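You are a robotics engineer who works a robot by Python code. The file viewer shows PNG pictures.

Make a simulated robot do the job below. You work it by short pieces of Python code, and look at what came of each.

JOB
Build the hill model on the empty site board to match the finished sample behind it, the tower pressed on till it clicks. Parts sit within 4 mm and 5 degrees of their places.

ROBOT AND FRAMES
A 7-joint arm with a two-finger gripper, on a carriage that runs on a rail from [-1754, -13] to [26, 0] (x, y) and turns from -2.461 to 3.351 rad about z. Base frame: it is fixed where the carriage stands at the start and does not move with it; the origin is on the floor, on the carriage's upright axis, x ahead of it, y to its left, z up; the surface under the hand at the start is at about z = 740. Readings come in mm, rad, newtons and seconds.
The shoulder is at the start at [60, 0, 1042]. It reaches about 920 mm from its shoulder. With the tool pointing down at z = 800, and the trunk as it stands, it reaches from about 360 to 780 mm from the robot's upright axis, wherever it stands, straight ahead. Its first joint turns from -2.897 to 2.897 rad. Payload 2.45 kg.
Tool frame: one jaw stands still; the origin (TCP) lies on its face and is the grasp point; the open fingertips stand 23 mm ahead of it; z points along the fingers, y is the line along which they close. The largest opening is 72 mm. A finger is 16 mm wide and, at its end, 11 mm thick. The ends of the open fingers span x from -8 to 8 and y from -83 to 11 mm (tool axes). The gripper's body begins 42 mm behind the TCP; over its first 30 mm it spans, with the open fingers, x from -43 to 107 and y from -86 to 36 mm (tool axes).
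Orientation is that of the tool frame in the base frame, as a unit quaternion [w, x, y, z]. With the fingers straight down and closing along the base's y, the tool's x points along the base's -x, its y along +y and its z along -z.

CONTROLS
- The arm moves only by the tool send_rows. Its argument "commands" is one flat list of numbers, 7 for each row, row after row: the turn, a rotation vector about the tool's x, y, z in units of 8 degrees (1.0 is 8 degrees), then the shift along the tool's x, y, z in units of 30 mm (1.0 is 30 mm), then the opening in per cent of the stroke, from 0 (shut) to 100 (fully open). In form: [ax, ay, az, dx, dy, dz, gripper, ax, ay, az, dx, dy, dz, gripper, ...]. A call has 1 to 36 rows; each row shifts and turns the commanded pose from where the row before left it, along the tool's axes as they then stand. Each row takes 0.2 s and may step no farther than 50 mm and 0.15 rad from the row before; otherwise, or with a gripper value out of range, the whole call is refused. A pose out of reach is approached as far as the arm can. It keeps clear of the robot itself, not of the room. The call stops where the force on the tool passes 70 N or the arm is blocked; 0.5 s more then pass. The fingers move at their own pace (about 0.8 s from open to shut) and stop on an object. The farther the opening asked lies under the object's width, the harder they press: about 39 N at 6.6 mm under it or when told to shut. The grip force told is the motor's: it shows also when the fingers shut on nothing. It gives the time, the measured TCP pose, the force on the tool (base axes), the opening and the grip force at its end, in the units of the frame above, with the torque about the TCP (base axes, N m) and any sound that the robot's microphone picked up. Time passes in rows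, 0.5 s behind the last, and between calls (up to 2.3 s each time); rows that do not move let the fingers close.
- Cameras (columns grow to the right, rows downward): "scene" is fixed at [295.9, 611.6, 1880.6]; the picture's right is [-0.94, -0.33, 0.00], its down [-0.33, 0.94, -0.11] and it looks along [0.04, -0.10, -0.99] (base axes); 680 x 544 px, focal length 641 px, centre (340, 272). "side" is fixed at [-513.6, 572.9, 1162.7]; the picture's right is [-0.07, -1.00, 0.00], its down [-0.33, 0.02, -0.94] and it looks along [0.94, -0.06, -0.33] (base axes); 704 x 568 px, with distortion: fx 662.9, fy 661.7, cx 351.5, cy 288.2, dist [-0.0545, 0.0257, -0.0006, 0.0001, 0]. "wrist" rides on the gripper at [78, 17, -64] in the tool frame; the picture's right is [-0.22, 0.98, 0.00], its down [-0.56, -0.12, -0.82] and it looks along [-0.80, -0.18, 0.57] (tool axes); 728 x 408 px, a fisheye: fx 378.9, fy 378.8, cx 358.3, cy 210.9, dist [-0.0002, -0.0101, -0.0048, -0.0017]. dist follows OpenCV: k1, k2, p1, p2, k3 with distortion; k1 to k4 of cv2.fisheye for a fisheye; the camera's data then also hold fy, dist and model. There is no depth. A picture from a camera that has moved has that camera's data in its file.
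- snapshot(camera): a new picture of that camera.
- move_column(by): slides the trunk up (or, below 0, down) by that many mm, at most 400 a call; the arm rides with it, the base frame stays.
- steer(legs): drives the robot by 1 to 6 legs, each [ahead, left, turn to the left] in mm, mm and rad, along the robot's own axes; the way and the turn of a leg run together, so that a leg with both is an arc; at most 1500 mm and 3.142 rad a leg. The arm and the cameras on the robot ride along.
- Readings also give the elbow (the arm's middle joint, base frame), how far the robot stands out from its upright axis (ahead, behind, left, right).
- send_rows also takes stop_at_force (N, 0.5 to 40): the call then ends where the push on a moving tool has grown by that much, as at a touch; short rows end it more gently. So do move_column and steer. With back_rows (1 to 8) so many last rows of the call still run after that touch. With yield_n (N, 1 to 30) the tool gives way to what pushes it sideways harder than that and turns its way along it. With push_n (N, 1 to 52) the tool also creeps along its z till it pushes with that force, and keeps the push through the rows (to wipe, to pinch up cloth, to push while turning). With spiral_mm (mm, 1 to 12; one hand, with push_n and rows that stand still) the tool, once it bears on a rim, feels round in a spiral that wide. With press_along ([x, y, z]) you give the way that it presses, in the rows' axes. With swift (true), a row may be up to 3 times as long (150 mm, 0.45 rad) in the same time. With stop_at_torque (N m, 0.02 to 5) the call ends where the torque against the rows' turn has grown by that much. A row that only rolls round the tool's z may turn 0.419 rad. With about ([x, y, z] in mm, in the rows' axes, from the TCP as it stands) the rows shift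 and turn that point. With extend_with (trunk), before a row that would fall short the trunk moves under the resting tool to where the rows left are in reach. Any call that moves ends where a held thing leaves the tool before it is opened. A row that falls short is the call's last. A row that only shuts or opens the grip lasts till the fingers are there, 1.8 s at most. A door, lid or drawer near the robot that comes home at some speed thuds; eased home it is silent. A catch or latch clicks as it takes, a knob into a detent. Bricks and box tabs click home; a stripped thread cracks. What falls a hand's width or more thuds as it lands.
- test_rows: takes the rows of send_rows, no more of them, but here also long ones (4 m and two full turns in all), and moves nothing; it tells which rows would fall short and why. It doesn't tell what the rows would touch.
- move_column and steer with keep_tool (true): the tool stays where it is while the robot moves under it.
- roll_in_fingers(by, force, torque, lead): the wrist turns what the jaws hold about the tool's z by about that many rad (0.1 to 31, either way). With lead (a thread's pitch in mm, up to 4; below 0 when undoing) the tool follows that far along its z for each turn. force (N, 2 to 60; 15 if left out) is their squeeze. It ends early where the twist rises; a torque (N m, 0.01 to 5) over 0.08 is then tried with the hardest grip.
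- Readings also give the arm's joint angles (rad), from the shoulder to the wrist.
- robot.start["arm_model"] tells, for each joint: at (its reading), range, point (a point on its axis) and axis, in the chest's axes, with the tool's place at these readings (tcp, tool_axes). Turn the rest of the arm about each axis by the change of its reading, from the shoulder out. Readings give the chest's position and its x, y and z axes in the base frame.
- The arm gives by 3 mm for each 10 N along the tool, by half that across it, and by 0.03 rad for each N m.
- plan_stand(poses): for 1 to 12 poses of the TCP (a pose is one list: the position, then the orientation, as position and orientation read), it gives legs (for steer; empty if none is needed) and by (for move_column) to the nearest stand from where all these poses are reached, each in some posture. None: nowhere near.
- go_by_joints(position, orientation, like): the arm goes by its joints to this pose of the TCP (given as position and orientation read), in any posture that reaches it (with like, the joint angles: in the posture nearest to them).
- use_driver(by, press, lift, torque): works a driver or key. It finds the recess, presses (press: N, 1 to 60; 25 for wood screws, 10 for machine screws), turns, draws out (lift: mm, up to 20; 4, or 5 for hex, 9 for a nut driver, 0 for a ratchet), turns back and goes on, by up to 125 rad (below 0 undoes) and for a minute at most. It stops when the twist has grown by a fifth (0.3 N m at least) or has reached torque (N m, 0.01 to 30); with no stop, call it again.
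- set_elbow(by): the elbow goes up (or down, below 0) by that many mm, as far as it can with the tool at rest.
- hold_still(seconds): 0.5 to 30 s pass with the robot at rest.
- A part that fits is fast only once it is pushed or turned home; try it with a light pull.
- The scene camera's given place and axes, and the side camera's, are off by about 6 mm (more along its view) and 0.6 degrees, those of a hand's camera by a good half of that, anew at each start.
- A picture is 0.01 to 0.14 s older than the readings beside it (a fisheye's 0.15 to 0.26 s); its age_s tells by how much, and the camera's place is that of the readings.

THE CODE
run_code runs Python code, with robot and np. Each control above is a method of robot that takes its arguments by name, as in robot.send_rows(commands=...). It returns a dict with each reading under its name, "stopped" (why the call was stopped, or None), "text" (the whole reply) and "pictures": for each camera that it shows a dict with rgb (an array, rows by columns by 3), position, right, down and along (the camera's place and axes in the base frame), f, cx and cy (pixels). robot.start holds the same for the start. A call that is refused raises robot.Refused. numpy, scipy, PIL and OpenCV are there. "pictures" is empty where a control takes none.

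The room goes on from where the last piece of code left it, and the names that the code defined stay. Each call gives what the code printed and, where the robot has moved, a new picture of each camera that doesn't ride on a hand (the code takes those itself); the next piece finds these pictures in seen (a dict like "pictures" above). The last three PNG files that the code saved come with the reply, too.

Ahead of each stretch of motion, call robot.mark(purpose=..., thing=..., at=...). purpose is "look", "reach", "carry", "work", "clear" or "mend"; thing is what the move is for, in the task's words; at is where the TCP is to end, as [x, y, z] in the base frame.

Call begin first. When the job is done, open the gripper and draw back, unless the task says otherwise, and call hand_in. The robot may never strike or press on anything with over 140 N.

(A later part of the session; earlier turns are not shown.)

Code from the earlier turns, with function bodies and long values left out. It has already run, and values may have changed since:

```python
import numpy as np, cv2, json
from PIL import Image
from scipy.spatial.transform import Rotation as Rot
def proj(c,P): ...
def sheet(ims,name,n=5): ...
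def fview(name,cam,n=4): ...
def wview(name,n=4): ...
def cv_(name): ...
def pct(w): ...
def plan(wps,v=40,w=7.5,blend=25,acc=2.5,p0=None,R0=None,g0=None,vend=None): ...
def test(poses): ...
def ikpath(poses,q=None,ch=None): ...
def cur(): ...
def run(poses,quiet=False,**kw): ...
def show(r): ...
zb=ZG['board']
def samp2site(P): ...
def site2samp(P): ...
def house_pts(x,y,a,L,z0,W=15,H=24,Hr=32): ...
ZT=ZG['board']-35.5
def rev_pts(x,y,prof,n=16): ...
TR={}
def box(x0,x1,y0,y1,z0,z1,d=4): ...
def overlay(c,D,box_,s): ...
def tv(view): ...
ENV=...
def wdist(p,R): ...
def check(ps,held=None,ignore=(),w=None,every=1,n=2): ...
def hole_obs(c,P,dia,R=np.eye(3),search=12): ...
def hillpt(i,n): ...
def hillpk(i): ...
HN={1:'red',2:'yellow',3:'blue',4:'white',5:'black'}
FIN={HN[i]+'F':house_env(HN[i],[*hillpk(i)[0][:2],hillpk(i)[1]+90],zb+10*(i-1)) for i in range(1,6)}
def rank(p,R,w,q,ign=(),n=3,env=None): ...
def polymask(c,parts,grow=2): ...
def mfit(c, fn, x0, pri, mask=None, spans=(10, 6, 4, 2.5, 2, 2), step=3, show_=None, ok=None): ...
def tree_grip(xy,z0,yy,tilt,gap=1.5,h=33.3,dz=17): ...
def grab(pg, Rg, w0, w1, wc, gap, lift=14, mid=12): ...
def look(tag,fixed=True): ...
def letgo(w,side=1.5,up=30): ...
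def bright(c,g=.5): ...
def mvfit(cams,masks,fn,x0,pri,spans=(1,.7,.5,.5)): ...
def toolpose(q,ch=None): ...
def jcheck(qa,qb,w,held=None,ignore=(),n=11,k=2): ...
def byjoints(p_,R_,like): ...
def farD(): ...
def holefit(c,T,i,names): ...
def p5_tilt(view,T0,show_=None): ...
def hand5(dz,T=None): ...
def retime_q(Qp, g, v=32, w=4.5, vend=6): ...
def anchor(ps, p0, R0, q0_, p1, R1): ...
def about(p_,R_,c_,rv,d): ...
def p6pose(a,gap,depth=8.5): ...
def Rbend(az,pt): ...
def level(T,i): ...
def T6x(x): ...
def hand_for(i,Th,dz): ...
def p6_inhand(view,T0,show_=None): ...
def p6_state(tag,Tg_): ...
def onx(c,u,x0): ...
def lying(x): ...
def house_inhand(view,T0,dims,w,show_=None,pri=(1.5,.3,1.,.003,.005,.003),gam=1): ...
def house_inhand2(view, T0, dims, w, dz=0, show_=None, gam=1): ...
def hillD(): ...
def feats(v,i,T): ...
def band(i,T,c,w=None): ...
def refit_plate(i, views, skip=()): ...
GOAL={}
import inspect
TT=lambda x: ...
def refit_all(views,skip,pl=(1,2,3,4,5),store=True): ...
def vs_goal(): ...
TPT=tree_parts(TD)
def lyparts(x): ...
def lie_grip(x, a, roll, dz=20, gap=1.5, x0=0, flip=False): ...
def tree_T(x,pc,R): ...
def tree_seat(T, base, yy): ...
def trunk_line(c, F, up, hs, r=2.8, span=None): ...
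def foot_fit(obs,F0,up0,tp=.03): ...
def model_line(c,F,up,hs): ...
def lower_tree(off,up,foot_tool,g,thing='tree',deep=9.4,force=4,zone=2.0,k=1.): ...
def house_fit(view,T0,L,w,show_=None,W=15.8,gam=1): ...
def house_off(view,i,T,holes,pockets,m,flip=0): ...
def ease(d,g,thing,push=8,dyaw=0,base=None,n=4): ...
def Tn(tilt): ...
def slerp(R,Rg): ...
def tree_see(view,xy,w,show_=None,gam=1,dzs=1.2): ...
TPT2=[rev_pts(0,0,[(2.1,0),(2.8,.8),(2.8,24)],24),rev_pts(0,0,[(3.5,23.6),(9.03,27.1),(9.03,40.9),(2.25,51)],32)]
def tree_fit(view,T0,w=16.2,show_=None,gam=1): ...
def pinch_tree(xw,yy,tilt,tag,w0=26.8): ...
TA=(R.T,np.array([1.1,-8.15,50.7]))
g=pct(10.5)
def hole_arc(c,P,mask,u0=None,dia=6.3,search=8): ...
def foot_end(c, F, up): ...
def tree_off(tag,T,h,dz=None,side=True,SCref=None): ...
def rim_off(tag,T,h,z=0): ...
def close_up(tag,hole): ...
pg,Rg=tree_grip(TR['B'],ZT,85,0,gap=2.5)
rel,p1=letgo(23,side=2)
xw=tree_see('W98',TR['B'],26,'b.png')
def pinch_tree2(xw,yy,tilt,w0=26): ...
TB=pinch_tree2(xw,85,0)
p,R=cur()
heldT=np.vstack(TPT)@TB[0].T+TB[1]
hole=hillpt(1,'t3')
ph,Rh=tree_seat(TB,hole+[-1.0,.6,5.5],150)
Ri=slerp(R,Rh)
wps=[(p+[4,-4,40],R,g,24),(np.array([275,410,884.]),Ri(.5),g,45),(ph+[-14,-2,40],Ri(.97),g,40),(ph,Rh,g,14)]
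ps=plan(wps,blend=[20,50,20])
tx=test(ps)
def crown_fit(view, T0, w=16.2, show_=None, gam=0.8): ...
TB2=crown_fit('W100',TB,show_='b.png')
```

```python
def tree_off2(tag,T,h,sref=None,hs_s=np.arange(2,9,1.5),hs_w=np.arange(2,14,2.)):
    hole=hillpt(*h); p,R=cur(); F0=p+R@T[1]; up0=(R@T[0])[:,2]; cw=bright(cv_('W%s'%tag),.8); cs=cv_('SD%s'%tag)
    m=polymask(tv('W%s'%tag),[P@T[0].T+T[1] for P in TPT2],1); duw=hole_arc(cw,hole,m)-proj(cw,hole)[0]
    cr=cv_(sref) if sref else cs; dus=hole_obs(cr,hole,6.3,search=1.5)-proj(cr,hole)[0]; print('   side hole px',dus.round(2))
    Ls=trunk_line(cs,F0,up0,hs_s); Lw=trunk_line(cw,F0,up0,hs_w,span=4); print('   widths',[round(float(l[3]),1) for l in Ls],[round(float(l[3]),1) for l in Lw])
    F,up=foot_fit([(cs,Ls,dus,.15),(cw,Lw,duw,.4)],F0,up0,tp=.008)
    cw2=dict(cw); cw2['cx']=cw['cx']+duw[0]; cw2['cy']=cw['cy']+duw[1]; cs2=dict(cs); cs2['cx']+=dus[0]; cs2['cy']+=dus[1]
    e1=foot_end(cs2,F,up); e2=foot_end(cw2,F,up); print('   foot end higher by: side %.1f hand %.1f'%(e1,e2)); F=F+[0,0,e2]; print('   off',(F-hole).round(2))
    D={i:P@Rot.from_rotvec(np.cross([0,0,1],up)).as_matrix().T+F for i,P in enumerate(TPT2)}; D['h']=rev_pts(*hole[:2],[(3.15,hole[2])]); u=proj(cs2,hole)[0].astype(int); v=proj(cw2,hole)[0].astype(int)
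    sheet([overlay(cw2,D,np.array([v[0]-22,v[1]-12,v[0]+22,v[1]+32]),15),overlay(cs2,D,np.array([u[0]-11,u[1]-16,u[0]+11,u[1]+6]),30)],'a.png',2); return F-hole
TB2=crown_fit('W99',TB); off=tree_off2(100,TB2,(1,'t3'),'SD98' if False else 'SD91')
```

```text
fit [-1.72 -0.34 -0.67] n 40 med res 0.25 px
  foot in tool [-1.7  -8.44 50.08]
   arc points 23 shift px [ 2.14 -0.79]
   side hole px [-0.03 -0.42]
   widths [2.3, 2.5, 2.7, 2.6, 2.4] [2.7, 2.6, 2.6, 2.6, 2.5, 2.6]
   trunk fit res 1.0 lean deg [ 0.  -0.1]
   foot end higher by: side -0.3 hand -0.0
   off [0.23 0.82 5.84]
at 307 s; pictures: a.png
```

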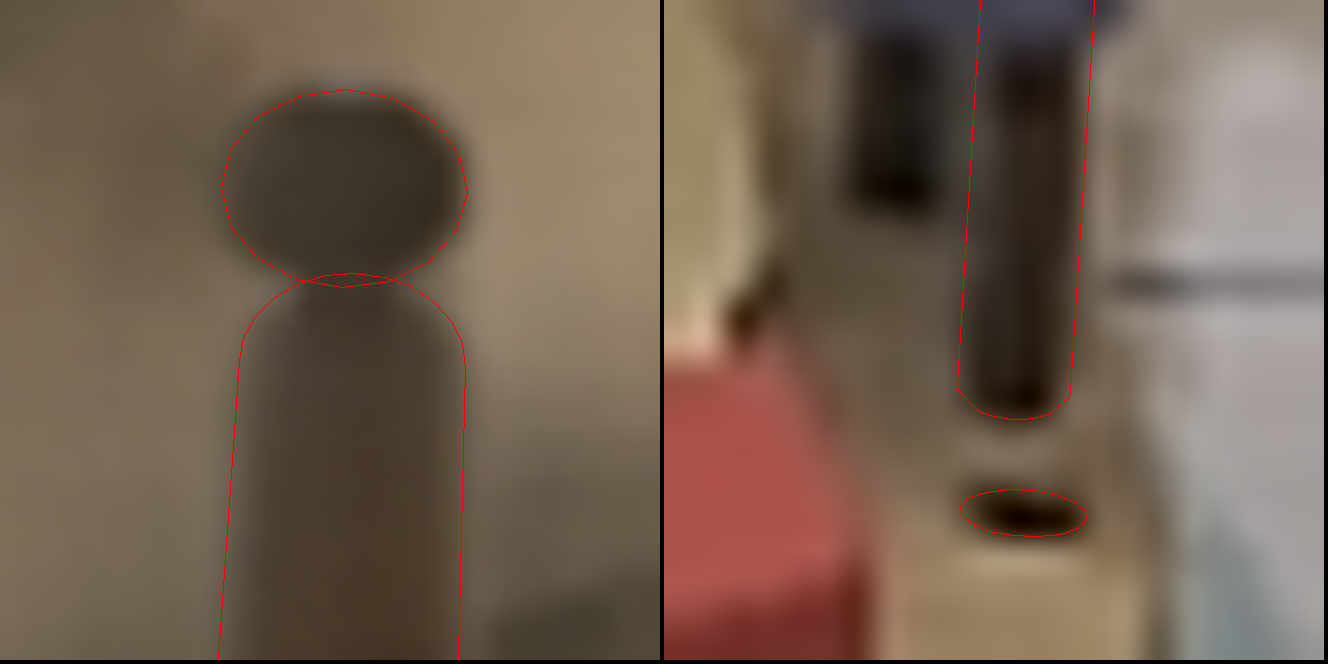

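```python
r=lower_tree([.25,.75,5.8],np.array([0,0,1.]),TB2[1],g,force=7)
r=look(101); show(r); p,R=cur(); print(p+R@TB2[1]-hole); close_up(101,hole)
```

```text
t 309.2 p [384.  352.8 826.4] z_ax [0.0, 0.0, -1.0] y_yaw 149.90 F [0.5, -0.6, 0.4] T [0.0, -0.01, 0.0] w 16.4 g 38.5 stop None
   q [-0.489, 0.585, -0.827, 2.002, 0.344, 0.946, -1.098] chest z 882.0 {}
   rows 8 err [-1.38 -0.58  0.18] [ 0.01 -0.01 -0.07]
   short by 0.18135407068700715
t 309.7 p [384.  352.8 826.3] z_ax [0.0, 0.0, -1.0] y_yaw 149.90 F [-0.1, -0.8, 0.4] T [0.0, 0.0, -0.02] w 16.4 g 39.4 stop None
   q [-0.489, 0.585, -0.827, 2.002, 0.344, 0.948, -1.098] chest z 882.0 {'mean force': [-0.07, -0.23, 0.24]}
[-0.25  0.98 -9.27]
at 310 s; pictures: scene, side, a.png
```

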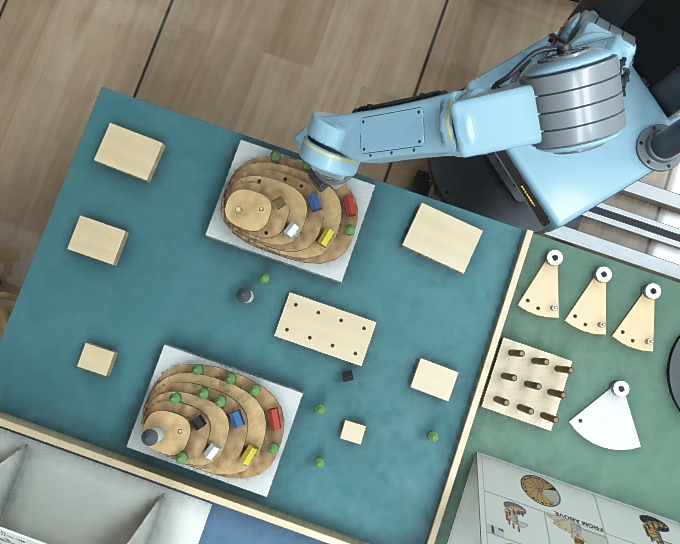

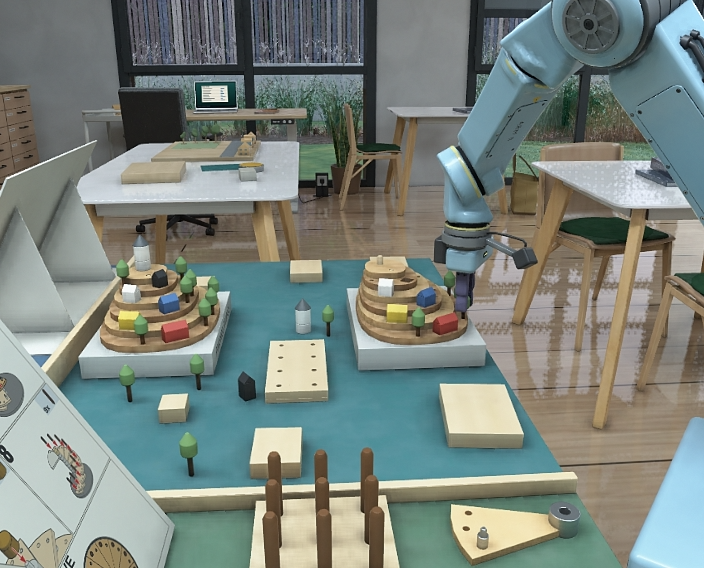

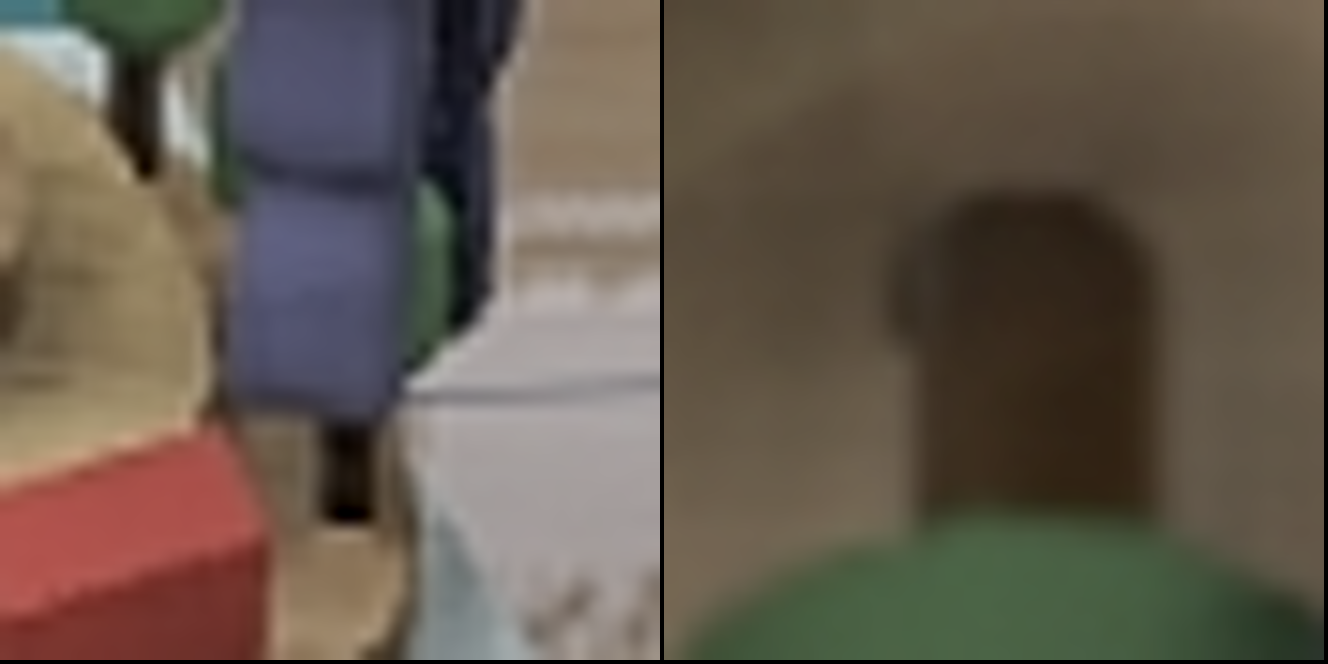

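```python
ENV['p1t3']=FIN['p1t3']
pg,Rg=tree_grip(TR['C'],ZT,155,0,gap=2.5); print(wdist(pg,Rg))
p,R=cur(); rel,p1=letgo(23,side=2); Ri=slerp(R,Rg)
wps=[(p1+[0,0,44],R,pct(23),22),(np.array([300,455,885.]),Ri(.3),pct(26),45),(pg+[16,-18,62],Rg,pct(26),48),(pg+[0,0,20],Rg,pct(26),18)]
ps=plan(wps,p0=p1,R0=R,g0=pct(23),blend=[16,50,24]); check(rel+ps,n=3); tx=test(rel+ps); print(tx)
Q=ikpath(rel+ps); print(rank(pg,Rg,26,Q[-1,:7],('tC','table'),8))
```

```text
670.9503819831491
0 [385. 354. 826.] d 463 [-0.49  0.58 -0.83  2.01  0.34  0.95 -1.09  0.  ] [(0.9, 'mov', 'p1t3'), (1.3, 'fix', 'p1t3'), (8.9, 'fix', 'h2')]
1 [383. 354. 826.] d 463 [-0.5   0.58 -0.83  2.01  0.34  0.95 -1.09  0.  ] [(2.7, 'fix', 'p1t3'), (2.9, 'mov', 'p1t3'), (8.8, 'fix', 'h2')]
2 [383. 354. 841.] d 467 [-0.51  0.56 -0.85  1.99  0.3   0.98 -1.08  0.  ] [(2.7, 'fix', 'p1t3'), (2.9, 'mov', 'p1t3'), (12.1, 'mov', 'p1t2')]
3 [383. 355. 862.] d 474 [-0.54  0.53 -0.88  1.97  0.24  1.04 -1.06  0.  ] [(13.9, 'mov', 'p1t3'), (15.0, 'fix', 'p1t3'), (22.0, 'mov', 'p1t2')]
4 [372. 368. 872.] d 479 [-0.59  0.51 -0.89  1.95  0.21  1.07 -1.02  0.  ] [(21.7, 'mov', 'p1t3'), (32.4, 'mov', 'blueF'), (33.3, 'fix', 'p1t3')]
5 [346. 399. 877.] d 487 [-0.67  0.52 -0.89  1.92  0.2   1.1  -0.94  0.  ] [(30.0, 'fix', 'p1t4'), (34.7, 'mov', 'blueF'), (40.7, 'mov', 'p1t3')]
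6 [318. 433. 881.] d 498 [-0.75  0.54 -0.89  1.88  0.2   1.13 -0.86  0.  ] [(31.6, 'mov', 'p1t4'), (33.6, 'fix', 'p1t4'), (40.3, 'mov', 'yellowF')]
7 [289. 467. 882.] d 512 [-0.81  0.57 -0.88  1.83  0.2   1.17 -0.79  0.  ] [(37.3, 'mov', 'p1t4')]
8 [258. 503. 878.] d 528 [-0.87  0.61 -0.86  1.76  0.21  1.2  -0.72  0.  ] []
9 [228. 538. 874.] d 547 [-0.92  0.66 -0.84  1.69  0.21  1.24 -0.66  0.  ] []
10 [197. 573. 869.] d 569 [-0.95  0.72 -0.82  1.59  0.22  1.29 -0.6   0.  ] []
11 [166. 608. 864.] d 595 [-0.97  0.78 -0.81  1.48  0.21  1.34 -0.55  0.  ] []
12 [135. 644. 859.] d 622 [-0.99  0.85 -0.79  1.34  0.21  1.42 -0.49  0.  ] []
13 [107. 676. 855.] d 650 [-0.98  0.92 -0.77  1.19  0.19  1.5  -0.45  0.  ] []
14 [ 93. 692. 847.] d 663 [-0.98  0.97 -0.76  1.11  0.19  1.53 -0.42  0.  ] [(31.7, 'fix', 'tC')]
15 [ 86. 700. 835.] d 668 [-0.98  1.   -0.76  1.07  0.2   1.53 -0.4   0.  ] [(20.1, 'fix', 'tC'), (33.1, 'mov', 'tC')]
16 [ 80. 707. 820.] d 672 [-0.98  1.03 -0.75  1.05  0.22  1.52 -0.38  0.  ] [(5.9, 'fix', 'tC'), (18.3, 'mov', 'tC')]
17 [ 76. 711. 810.] d 674 [-0.98  1.05 -0.75  1.03  0.23  1.51 -0.37  0.  ] [(4.6, 'fix', 'tC'), (8.2, 'mov', 'tC'), (38.3, 'fix', 'divider')]
every row is in reach
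[(27.1, 'fix', 'divider'), (32.7, 'cam', 'dowels'), (36.9, 'block', 'poster2'), (42.0, 'flange', 'poster2'), (43.9, 'mov', 'b4'), (45.0, 'block', 'b1'), (45.0, 'block', 'b2'), (45.0, 'block', 'b3')]
at 310 s; pictures: scene, side
```

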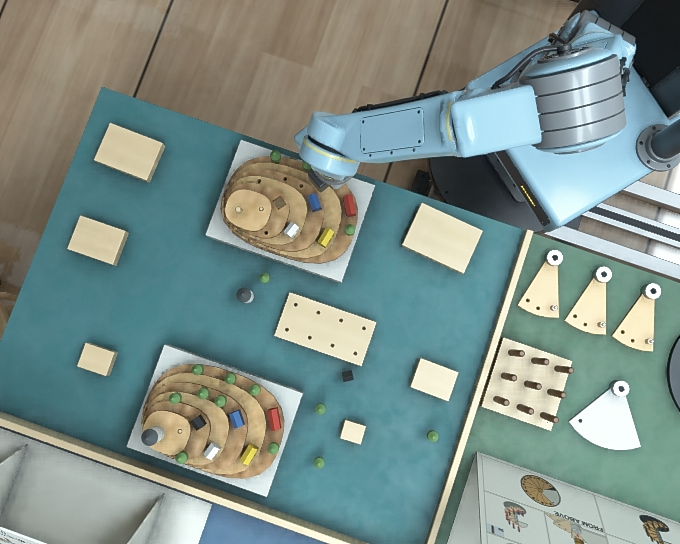

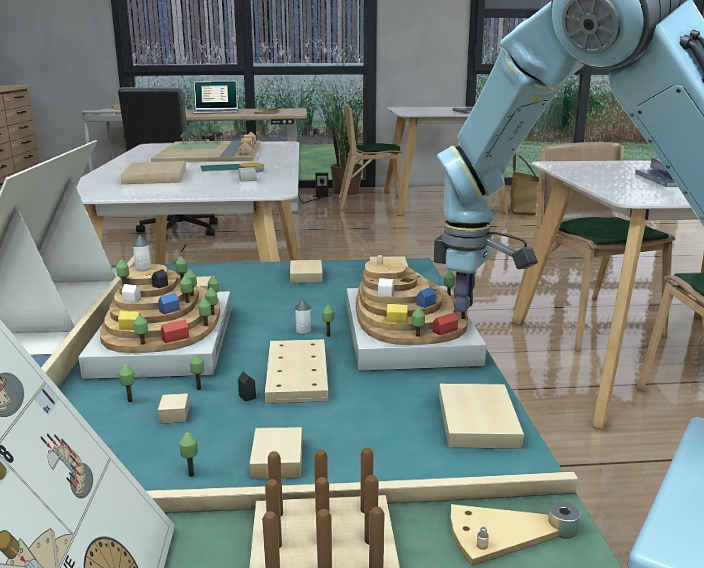

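```python
pg,Rg=tree_grip(TR['C'],ZT,162,0,gap=2.5); Ri=slerp(R,Rg)
wps=[(p1+[0,0,44],R,pct(23),22),(np.array([300,455,885.]),Ri(.3),pct(26),45),(pg+[6,-7,62],Rg,pct(26),48),(pg+[0,0,20],Rg,pct(26),18)]
ps=plan(wps,p0=p1,R0=R,g0=pct(23),blend=[16,50,24])
robot.mark(purpose='clear',thing='tree',at=p1.tolist()); r=run(rel,quiet=True)
robot.mark(purpose='reach',thing='tree',at=pg.tolist()); r=run(ps)
look(102); xw=tree_see('W102',TR['C'],26,'b.png'); print(xw[:2]-TR['C'][:2])
refit_all(['SC102'],('p1t1','p1t2','p1t3','p1t4','pk1','pk2','pk3','pk4'),pl=(3,4,5)); vs_goal()
```

```text
t 314.2 p [ 74.9 708.8 808.7] z_ax [0.002, -0.006, -1.0] y_yaw 161.93 F [-0.2, 0.6, 0.0] T [-0.01, -0.03, 0.02] w 26.0 g 0.0 stop None
   q [-0.967, 1.047, -0.717, 1.042, 0.206, 1.496, -0.478] chest z 882.0 {}
   rows 16 err [-0.59 -1.04 -1.65] [-0.35 -0.11 -0.07]
  fit [ 85.93 706.27   0.93] n 71 med res 0.21 px
[ 0.7 -0.4]
3 shift, turn from nominal [-0.1   0.08 -0.44] res 0.15
4 shift, turn from nominal [-0.02  0.12 -0.15] res 0.03
5 shift, turn from nominal [ 0.61  0.34 -0.56] res 0.33
red [-0.8 -0.4]; p1t1 [-0.5 -0.1]; p1t2 [-1.   0.1]; p1t3 [-0.7 -0.4]; p1t4 [-0.8 -0.5]; yellow [-0.3  0.9]; blue [-1.5  0.5]; p3t1 [-2.4  0.2]; p3t2 [-2.2 -0.8]; white [-0.7  0.5]; p4t [-1.3 -0.6]; black [-0.5  0.5]; p5t [-0.5 -0.1];
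at 315 s; pictures: scene, side, b.png
```

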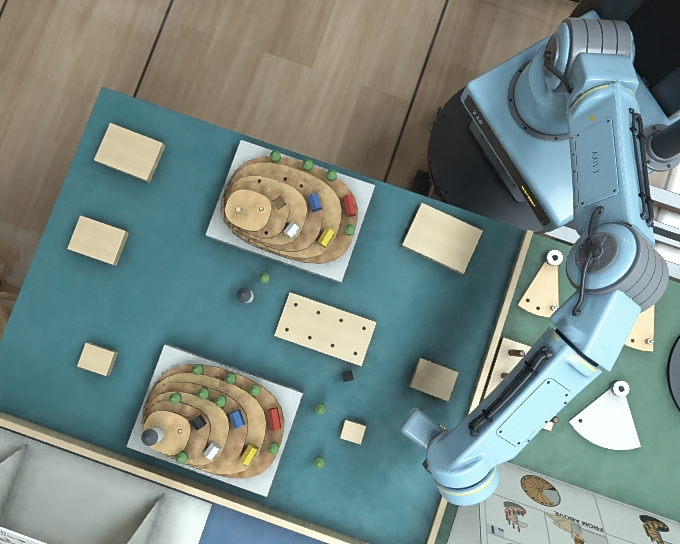

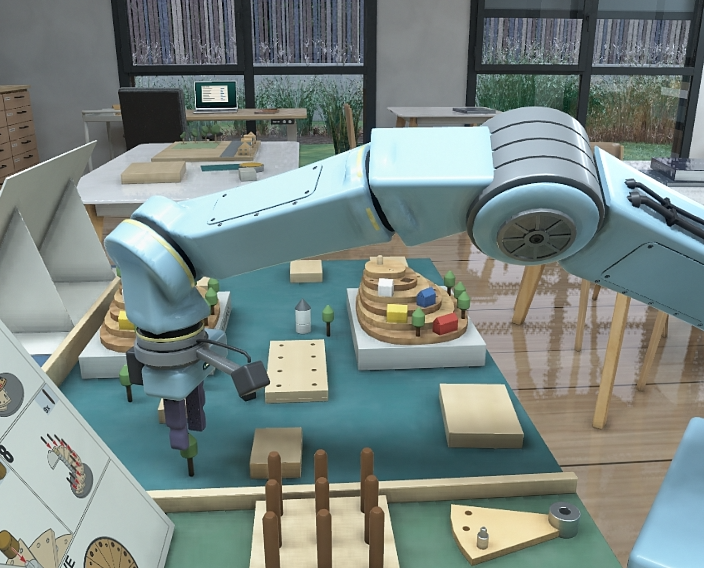

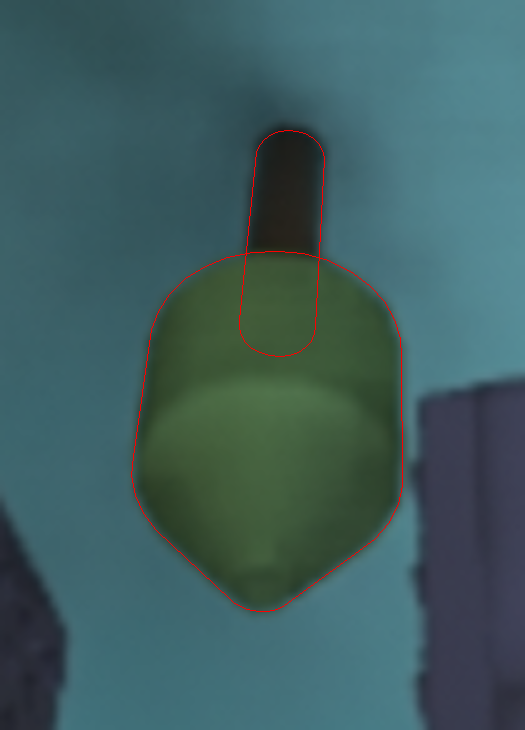

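```python
HL={'red':34.2,'yellow':29.1,'blue':24.9,'white':20.9,'black':17.7}
def see_house(views,xy,yaw,i):
    z0=zb+10*(i-1); L=HL[HN[i]]
    fn=lambda x:[np.vstack([house_pts(x[0],x[1],x[2],L,z0,15.8,25.3,34.3)[4:],house_pts(x[0],x[1],x[2],L,z0+10,15.8,25.3,34.3)[:4]])]
    return mvfit([cv_(v) for v in views],[None]*len(views),fn,np.array([xy[0],xy[1],yaw]),np.array([3,3,3.]))
def see_tree(views,xy,i):
    z0=zb+10*(i-1); return mvfit([cv_(v) for v in views],[None]*len(views),lambda x:[TPT2[1]+[x[0],x[1],z0]],np.array(xy[:2]),np.array([3,3.]))
import io,contextlib
def compare(sv,pv,houses,trees):
    for i in houses:
        c_,n_=hillpk(i)
        with contextlib.redirect_stdout(io.StringIO()):
            a=see_house(sv,c_,n_+90,i); s0=site2samp(np.array([*GOAL[HN[i]],0]))[:2]; b=see_house(pv,s0,n_+90,i)
        b2=samp2site(np.array([b[0],b[1],0]))[:2]; print(HN[i],'site - GOAL',(a[:2]-GOAL[HN[i]]).round(1),'site - sample now',(a[:2]-b2).round(1),'yaw %.1f'%(a[2]-b[2]))
    for k in trees:
        i=int(k[1])
        with contextlib.redirect_stdout(io.StringIO()):
            a=see_tree(sv,hillpt(i,k[2:]),i); b=see_tree(pv,site2samp(np.array([*GOAL[k],0]))[:2],i)
        b2=samp2site(np.array([b[0],b[1],0]))[:2]; print(k,'crown - GOAL',(a[:2]-GOAL[k]).round(1),'site - sample now',(a[:2]-b2).round(1))
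try: compare(['SC102','SD102'],['SC102','SD101'],(1,2,3,4),('p1t1','p1t2','p1t3','p1t4'))
except Exception as e: print('err',e)
```

```text
red site - GOAL [-1.5 -0.3] site - sample now [-1.3 -0.2] yaw 0.2
yellow site - GOAL [0.  2.4] site - sample now [0.  2.5] yaw 1.5
blue site - GOAL [-1.3  1.2] site - sample now [-1.4  1.2] yaw -0.5
white site - GOAL [0.3 2.1] site - sample now [0.3 2.1] yaw 1.3
p1t1 crown - GOAL [-0.1  0.2] site - sample now [0.1 0.2]
p1t2 crown - GOAL [-1.   0.3] site - sample now [-1.5  0.1]
p1t3 crown - GOAL [-0.9 -0. ] site - sample now [-1.1 -0.1]
p1t4 crown - GOAL [-0.6 -0. ] site - sample now [-0.6  0. ]
at 315 s; pictures: none, as the robot has not moved
```

```python
TC=pinch_tree2(xw,162,0); ENV.pop('tC',None); wview('W103'); TC2=crown_fit('W103',TC,show_='b.png')
p,R=cur(); heldT=np.vstack(TPT)@TC2[0].T+TC2[1]; hole=hillpt(3,'t2'); ph,Rh=tree_seat(TC2,hole+[-.5,.3,5.5],170); Ri=slerp(R,Rh)
wps=[(p+[5,-5,42],R,g,24),(np.array([300,500,905.]),Ri(.5),g,48),(ph+[-16,8,50],Rh,g,45),(ph,Rh,g,15)]
ps=plan(wps,blend=[22,60,24]); check(ps,held=heldT,w=16.2,n=2); print(test(ps))
```

```text
t 317.1 p [ 77.9 708.7 789.8] z_ax [0.003, -0.0, -1.0] y_yaw 162.18 F [-0.5, -1.4, 1.1] T [0.0, -0.03, 0.01] w 16.3 g 24.9 stop None
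   q [-0.963, 1.063, -0.703, 1.066, 0.234, 1.44, -0.478] chest z 882.0 {}
   rows 7 err [-0.38 -0.06 -0.97] [-0.03 -0.16  0.18]
  fit [-0.51 -0.03 -1.63] n 41 med res 0.19 px
  foot in tool [-0.55 -8.13 48.69]
0 [ 80. 707. 805.] d 669 [-0.97  1.04 -0.71  1.07  0.21  1.47 -0.48  0.  ] [(15.8, 'held', 'table'), (37.5, 'fix', 'divider')]
1 [ 84. 703. 825.] d 669 [-0.96  1.01 -0.72  1.07  0.19  1.5  -0.5   0.  ] [(36.0, 'held', 'table')]
2 [ 99. 689. 838.] d 658 [-0.96  0.96 -0.72  1.14  0.18  1.48 -0.53  0.  ] []
3 [130. 660. 848.] d 635 [-0.95  0.88 -0.73  1.27  0.18  1.42 -0.6   0.  ] [(40.7, 'held', 'b4')]
4 [162. 629. 859.] d 613 [-0.93  0.81 -0.74  1.39  0.18  1.37 -0.67  0.  ] []
5 [195. 599. 870.] d 593 [-0.9   0.75 -0.75  1.48  0.17  1.33 -0.74  0.  ] []
6 [227. 569. 881.] d 577 [-0.86  0.69 -0.76  1.56  0.15  1.3  -0.81  0.  ] []
7 [259. 538. 891.] d 564 [-0.81  0.64 -0.77  1.62  0.13  1.28 -0.89  0.  ] []
8 [293. 508. 900.] d 554 [-0.75  0.6  -0.78  1.66  0.11  1.27 -0.97  0.  ] []
9 [325. 481. 905.] d 548 [-0.68  0.57 -0.78  1.68  0.09  1.27 -1.06  0.  ] []
10 [359. 454. 907.] d 545 [-0.59  0.56 -0.78  1.69  0.09  1.26 -1.15  0.  ] [(37.7, 'held', 'yellowF')]
11 [393. 428. 908.] d 546 [-0.5   0.56 -0.77  1.69  0.08  1.26 -1.25  0.  ] [(29.9, 'held', 'blueF'), (32.8, 'held', 'whiteF')]
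12 [424. 403. 909.] d 550 [-0.42  0.56 -0.77  1.68  0.08  1.27 -1.34  0.  ] [(34.0, 'held', 'blueF'), (38.5, 'held', 'h5')]
13 [439. 392. 904.] d 551 [-0.37  0.57 -0.76  1.67  0.09  1.26 -1.38  0.  ] [(32.8, 'held', 'blueF'), (34.8, 'held', 'h5')]
14 [445. 388. 895.] d 549 [-0.35  0.59 -0.75  1.68  0.1   1.24 -1.4   0.  ] [(28.9, 'held', 'h5'), (30.7, 'held', 'h4')]
15 [450. 385. 882.] d 547 [-0.33  0.6  -0.74  1.69  0.13  1.21 -1.41  0.  ] [(18.3, 'held', 'h4'), (22.9, 'held', 'h5')]
16 [454. 383. 869.] d 544 [-0.32  0.63 -0.73  1.7   0.16  1.18 -1.42  0.  ] [(6.5, 'held', 'h4'), (14.6, 'held', 'h3')]
17 [457. 381. 860.] d 543 [-0.31  0.64 -0.72  1.7   0.18  1.16 -1.43  0.  ] [(5.4, 'held', 'h3'), (6.0, 'held', 'h4')]
every row is in reach
at 317 s; pictures: scene, side, b.png
```

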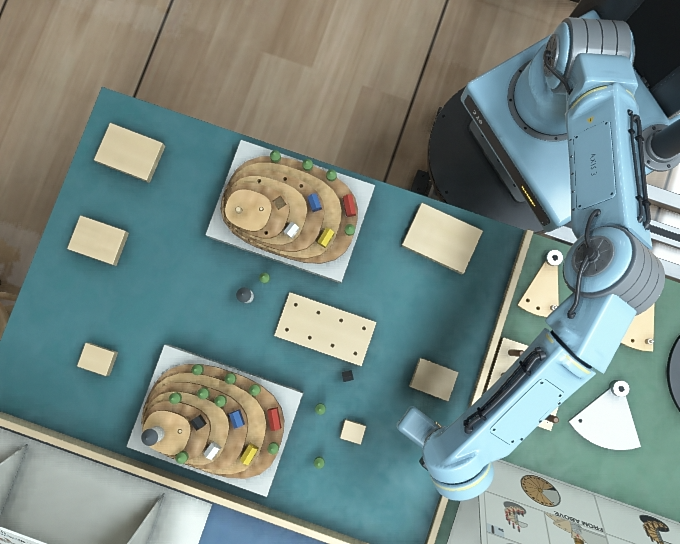

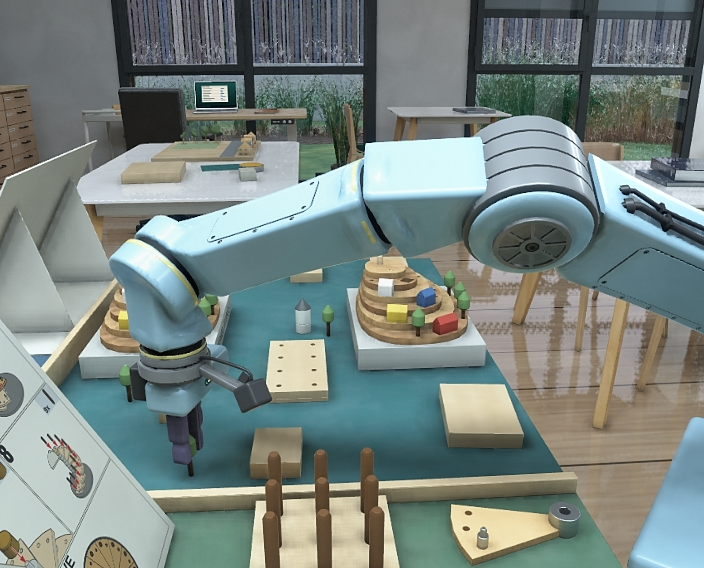

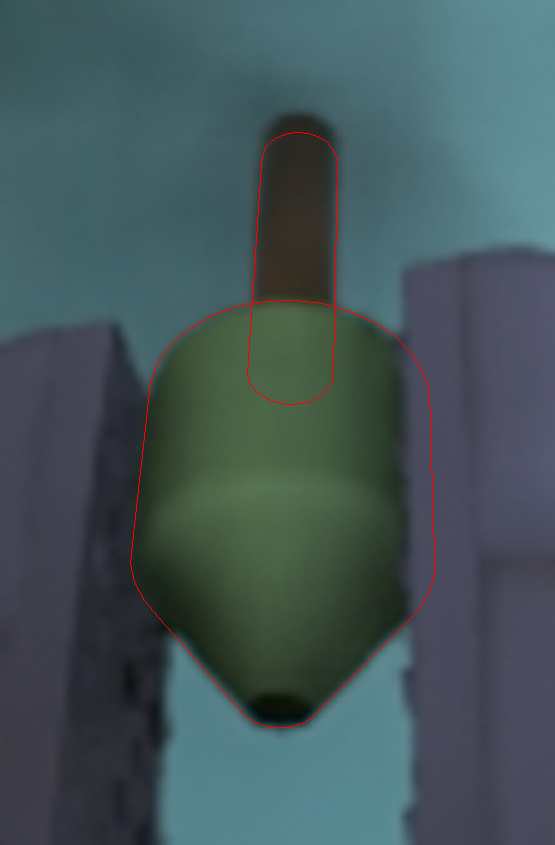

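```python
wview('W103',6)
def tree_fit2(view,T0,w=16.2,show_=None,gam=.8,zs=.5):
    c=bright(tv(view),gam)
    def TT(x): Q=Rot.from_rotvec([x[3],x[4],0]).as_matrix(); m=T0[0]@[0,0,33]+T0[1]; return Q@T0[0],Q@(T0[1]-m)+m+x[:3]
    fm=polymask(c,[box(-8,8,1,14,-42,23,8),box(-8,8,-w-13,-w,-42,23,8)],3)
    x=mfit(c,lambda x:[P@TT(x)[0].T+TT(x)[1] for P in TPT2],np.zeros(5),np.array([2,.6,zs,.015,.05]),fm,spans=(6,4,2,2),show_=show_); T=TT(x); print('  foot in tool',T[1],'was',T0[1],'lean',np.degrees(x[3:])); return T
TC3=tree_fit2('W103',TC,show_='b.png'); tree_fit2('W99',TB); tree_fit2('W92',TA)
c=cv_('SD102'); fview('SD103','side',8); c=cv_('SD103'); p,R=cur(); u=proj(c,[86,706,765])[0].astype(int)
sheet([overlay(cv_(v),{},np.array([u[0]-30,u[1]-35,u[0]+30,u[1]+30]),9) for v in('SD101','SD103')],'a.png',2)
```

```text
fit [-1.63 -0.25 -0.18 -0.01  0.06] n 58 med res 0.12 px
  foot in tool [ 0.34 -7.99 50.08] was [-0.04 -8.1  50.32] lean [-0.62  3.48]
  fit [-2.29 -0.46  0.11  0.    0.03] n 55 med res 0.19 px
  foot in tool [-1.15 -8.56 50.83] was [ 0.02 -8.1  50.75] lean [0.01 1.96]
  fit [-0.31 -0.17  0.3  -0.    0.02] n 55 med res 0.19 px
  foot in tool [ 1.34 -8.24 50.99] was [ 1.1  -8.15 50.7 ] lean [-0.15  0.95]
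at 317 s; pictures: b.png, a.png
```

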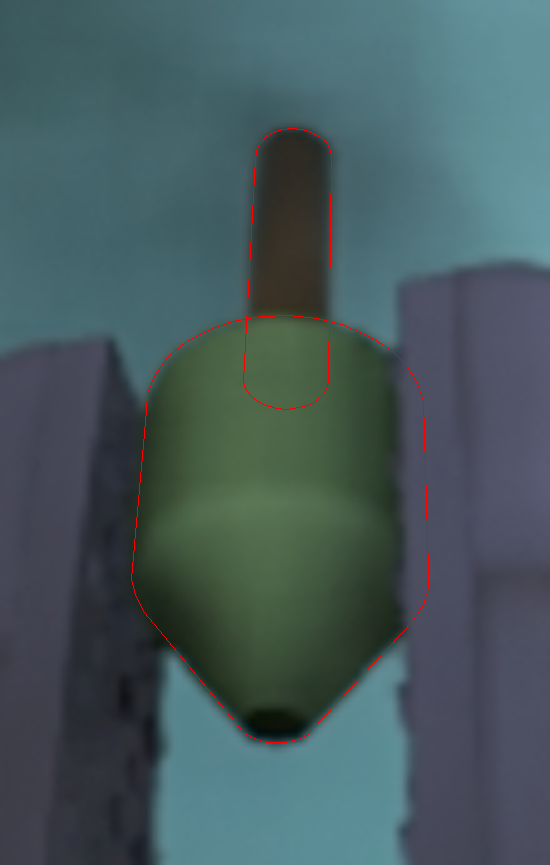

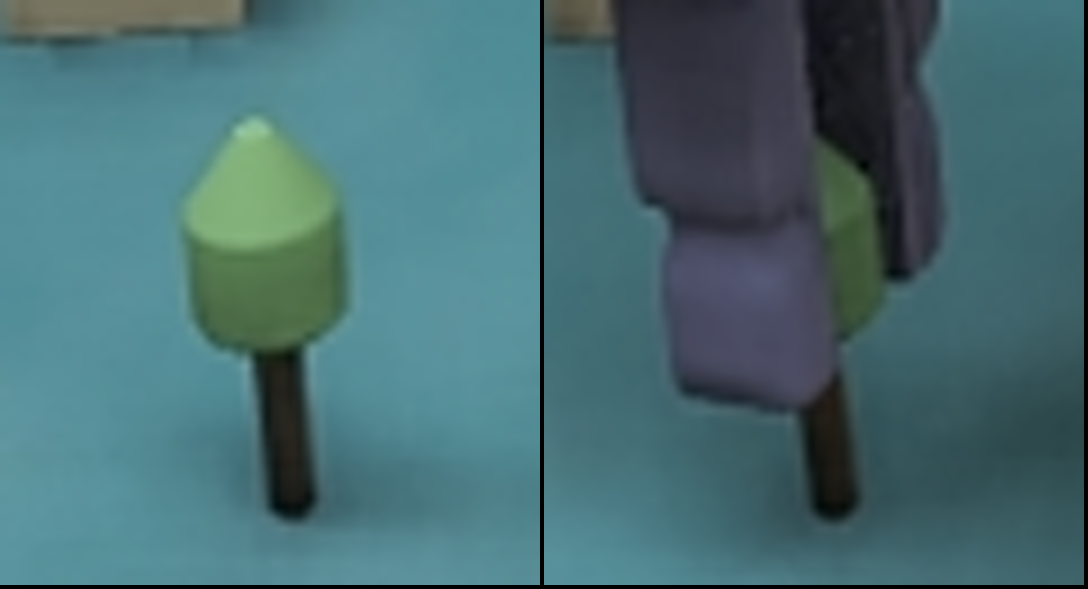

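```python
def unbias(T,deg=.8): return Rot.from_rotvec([0,-np.radians(deg),0]).as_matrix()@T[0],T[1]
TC4=unbias(TC3); heldT=np.vstack(TPT)@TC4[0].T+TC4[1]
p,R=cur(); ph,Rh=tree_seat(TC4,hole+[-.3,0,5.5],170); Ri=slerp(R,Rh)
wps=[(p+[5,-5,42],R,g,24),(np.array([300,500,905.]),Ri(.5),g,48),(ph+[-10,2,52],Rh,g,45),(ph,Rh,g,15)]
ps=plan(wps,blend=[22,60,24])
robot.mark(purpose='carry',thing='tree',at=(ph-[0,0,15]).tolist()); r=run(ps)
look(104); TC5=unbias(tree_fit2('W104',TC3,zs=.8))
Image.fromarray(overlay(bright(cv_('W104'),.7),hillD(),np.array([0,0,728,408]),2)).save('b.png')
close_up(104,hole)
```

```text
t 321.2 p [456.1 381.3 860.3] z_ax [0.019, 0.045, -0.999] y_yaw 170.33 F [-0.6, -0.3, -0.2] T [0.02, -0.03, 0.01] w 16.3 g 25.6 stop None
   q [-0.309, 0.625, -0.73, 1.735, 0.237, 1.105, -1.456] chest z 881.8 {}
   rows 18 err [-0.81  1.48 -0.59] [ 0.05 -0.    0.33]
  fit [-0.42 -0.16  0.19 -0.    0.  ] n 58 med res 0.22 px
  foot in tool [ 0.05 -8.14 50.26] was [ 0.34 -7.99 50.08] lean [-0.01  0.22]
at 322 s; pictures: scene, side, b.png, a.png
```

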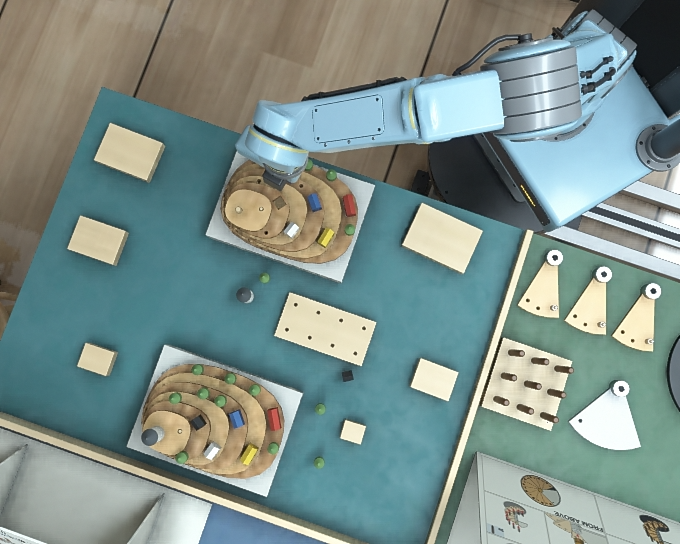

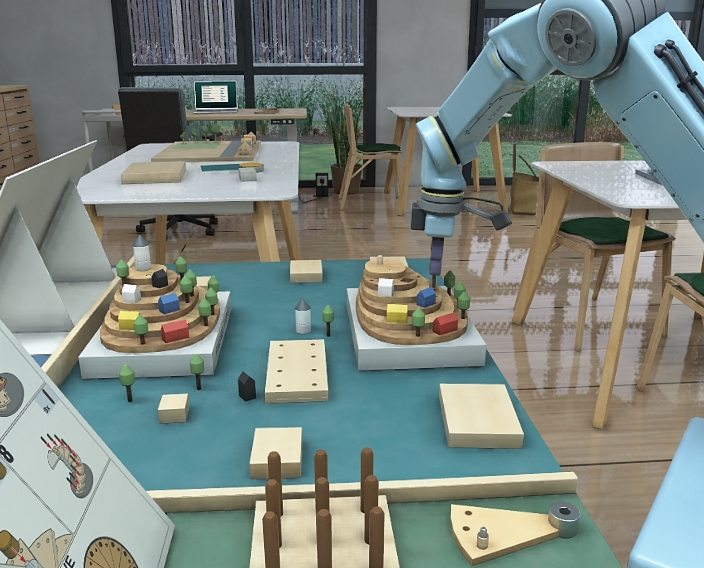

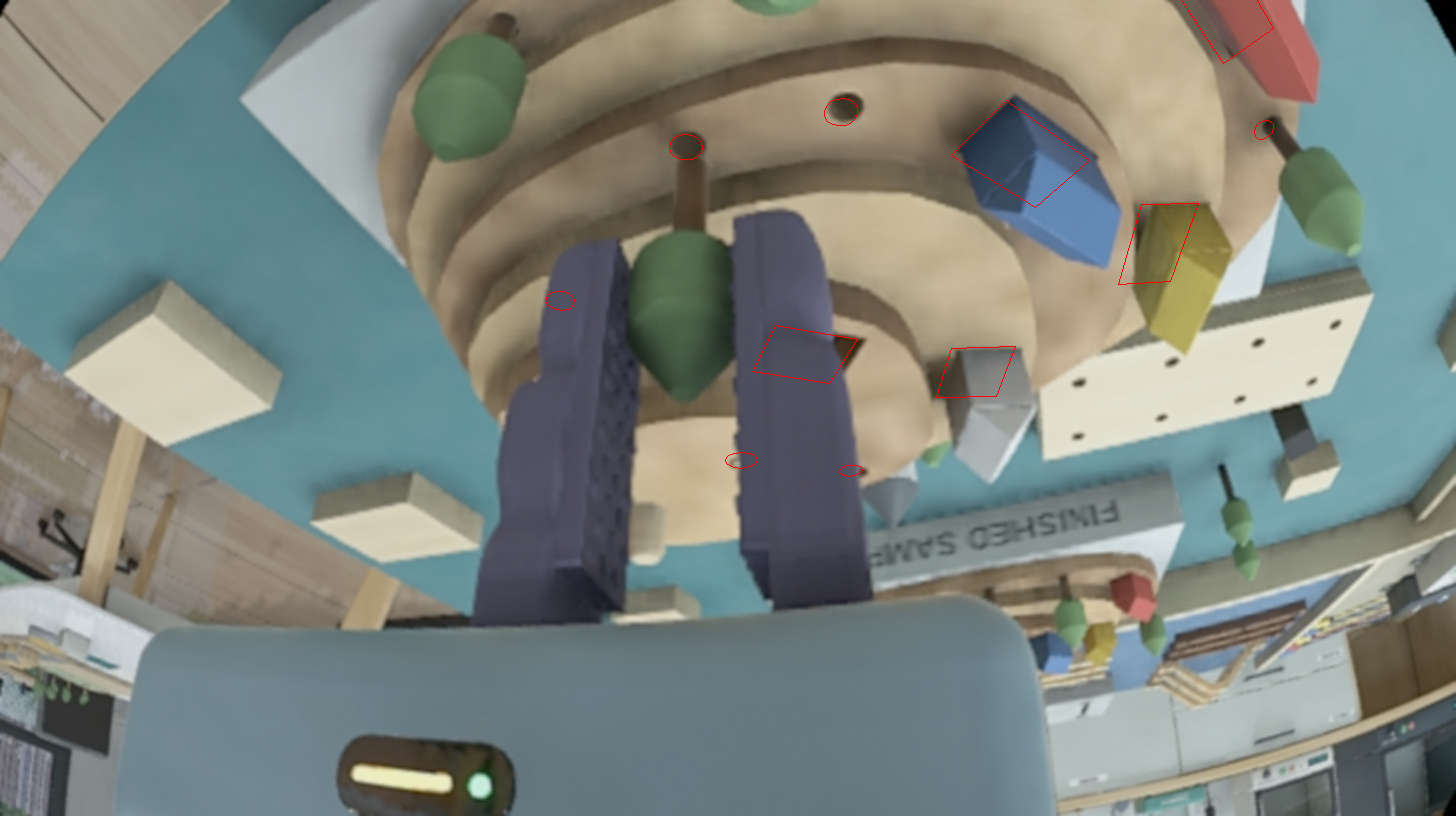

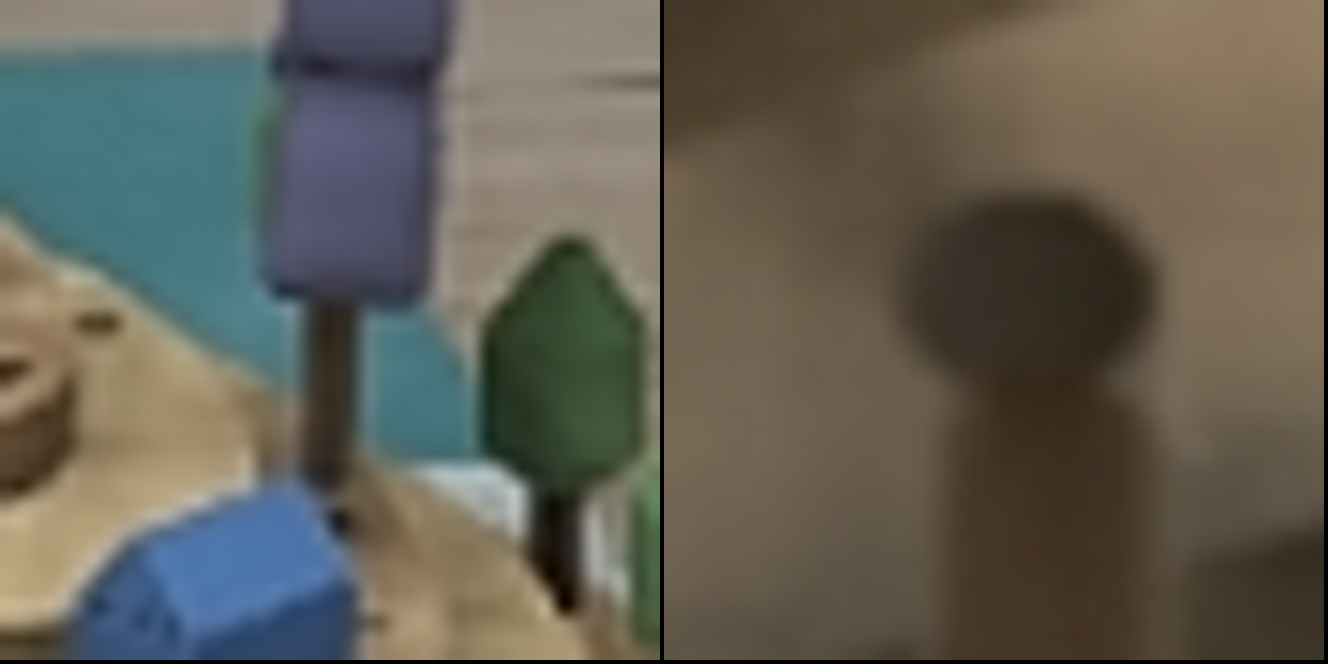

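```python
src=inspect.getsource(tree_off2).replace("hs_w=np.arange(2,14,2.)):","hs_w=np.arange(2,14,2.),dus=None):").replace("dus=hole_obs(cr,hole,6.3,search=1.5)-proj(cr,hole)[0];","dus=hole_obs(cr,hole,6.3,search=1.5)-proj(cr,hole)[0] if dus is None else np.array(dus);")
exec(src)
cs=cv_('SD104')
for h in((4,'t'),(5,'t')): print(h,hole_obs(cs,hillpt(*h),6.3,search=1.5)-proj(cs,hillpt(*h))[0])
off=tree_off2(104,TC5,(3,'t2'),hs_s=np.arange(5,18,2.),dus=(-.12,-.35))
```

```text
(4, 't') [ 0.14 -0.13]
(5, 't') [-0.24 -0.2 ]
   arc points 22 shift px [ 1.42 -1.02]
   side hole px [-0.12 -0.35]
   widths [2.7, 2.8, 2.8, 2.9, 2.9, 2.9, 2.9] [2.6, 2.5, 2.4, 3.1, 2.4, 2.5]
   trunk fit res 5.6 lean deg [-0.1  0.3]
   foot end higher by: side -0.6 hand -0.2
   off [-0.17  1.19  4.83]
at 322 s; pictures: a.png
```

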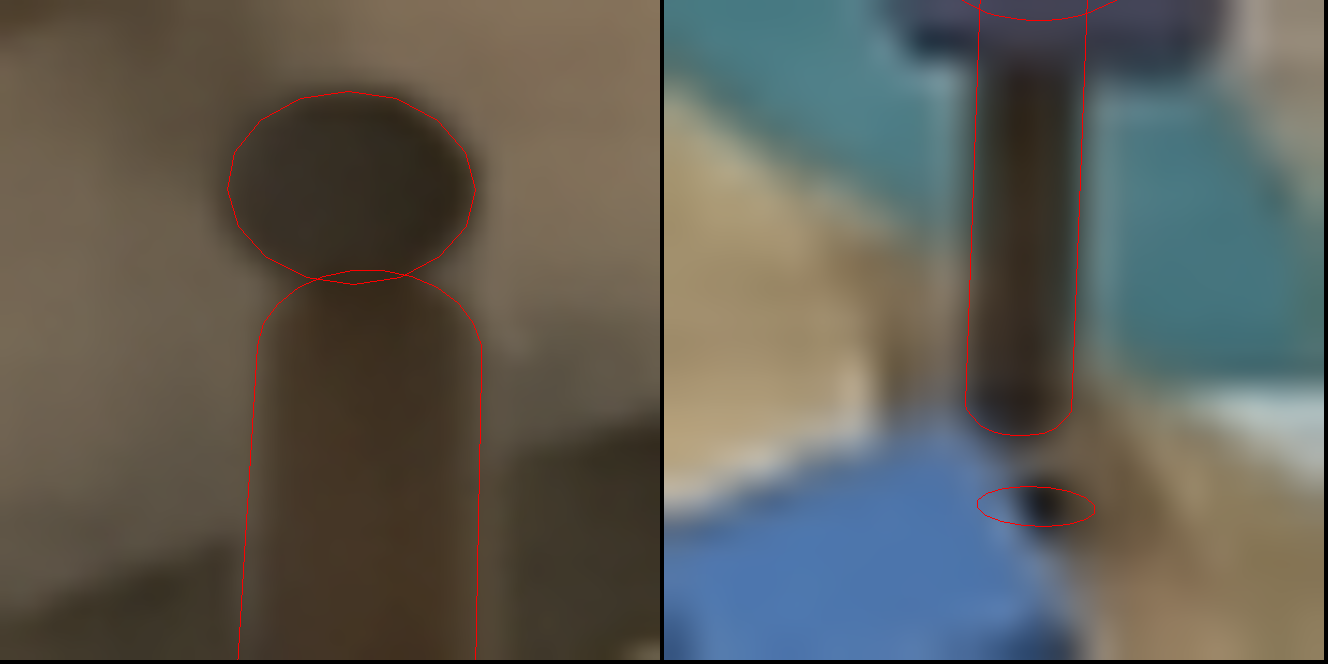

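```python
r=lower_tree([-.3,1.05,4.9],np.array([0,0,1.]),TC5[1],g,force=7)
r=look(105); show(r); p,R=cur(); print(p+R@TC5[1]-hole); close_up(105,hole)
```

```text
t 323.6 p [457.7 380.3 846.4] z_ax [0.022, 0.042, -0.999] y_yaw 170.33 F [0.4, 0.2, -0.6] T [-0.02, -0.01, 0.02] w 16.3 g 25.0 stop None
   q [-0.298, 0.641, -0.716, 1.751, 0.265, 1.07, -1.459] chest z 881.8 {}
   rows 8 err [0.84 0.89 0.06] [-0.15 -0.15  0.18]
   short by 0.06326139196869462
t 324.1 p [457.6 380.3 846.6] z_ax [0.022, 0.042, -0.999] y_yaw 170.33 F [0.8, 0.0, -0.6] T [0.02, -0.01, 0.02] w 16.3 g 24.9 stop None
   q [-0.298, 0.641, -0.716, 1.751, 0.264, 1.07, -1.459] chest z 881.8 {'mean force': [0.15, -0.27, -0.03]}
[ 0.16  0.15 -9.2 ]
at 324 s; pictures: scene, side, a.png
```

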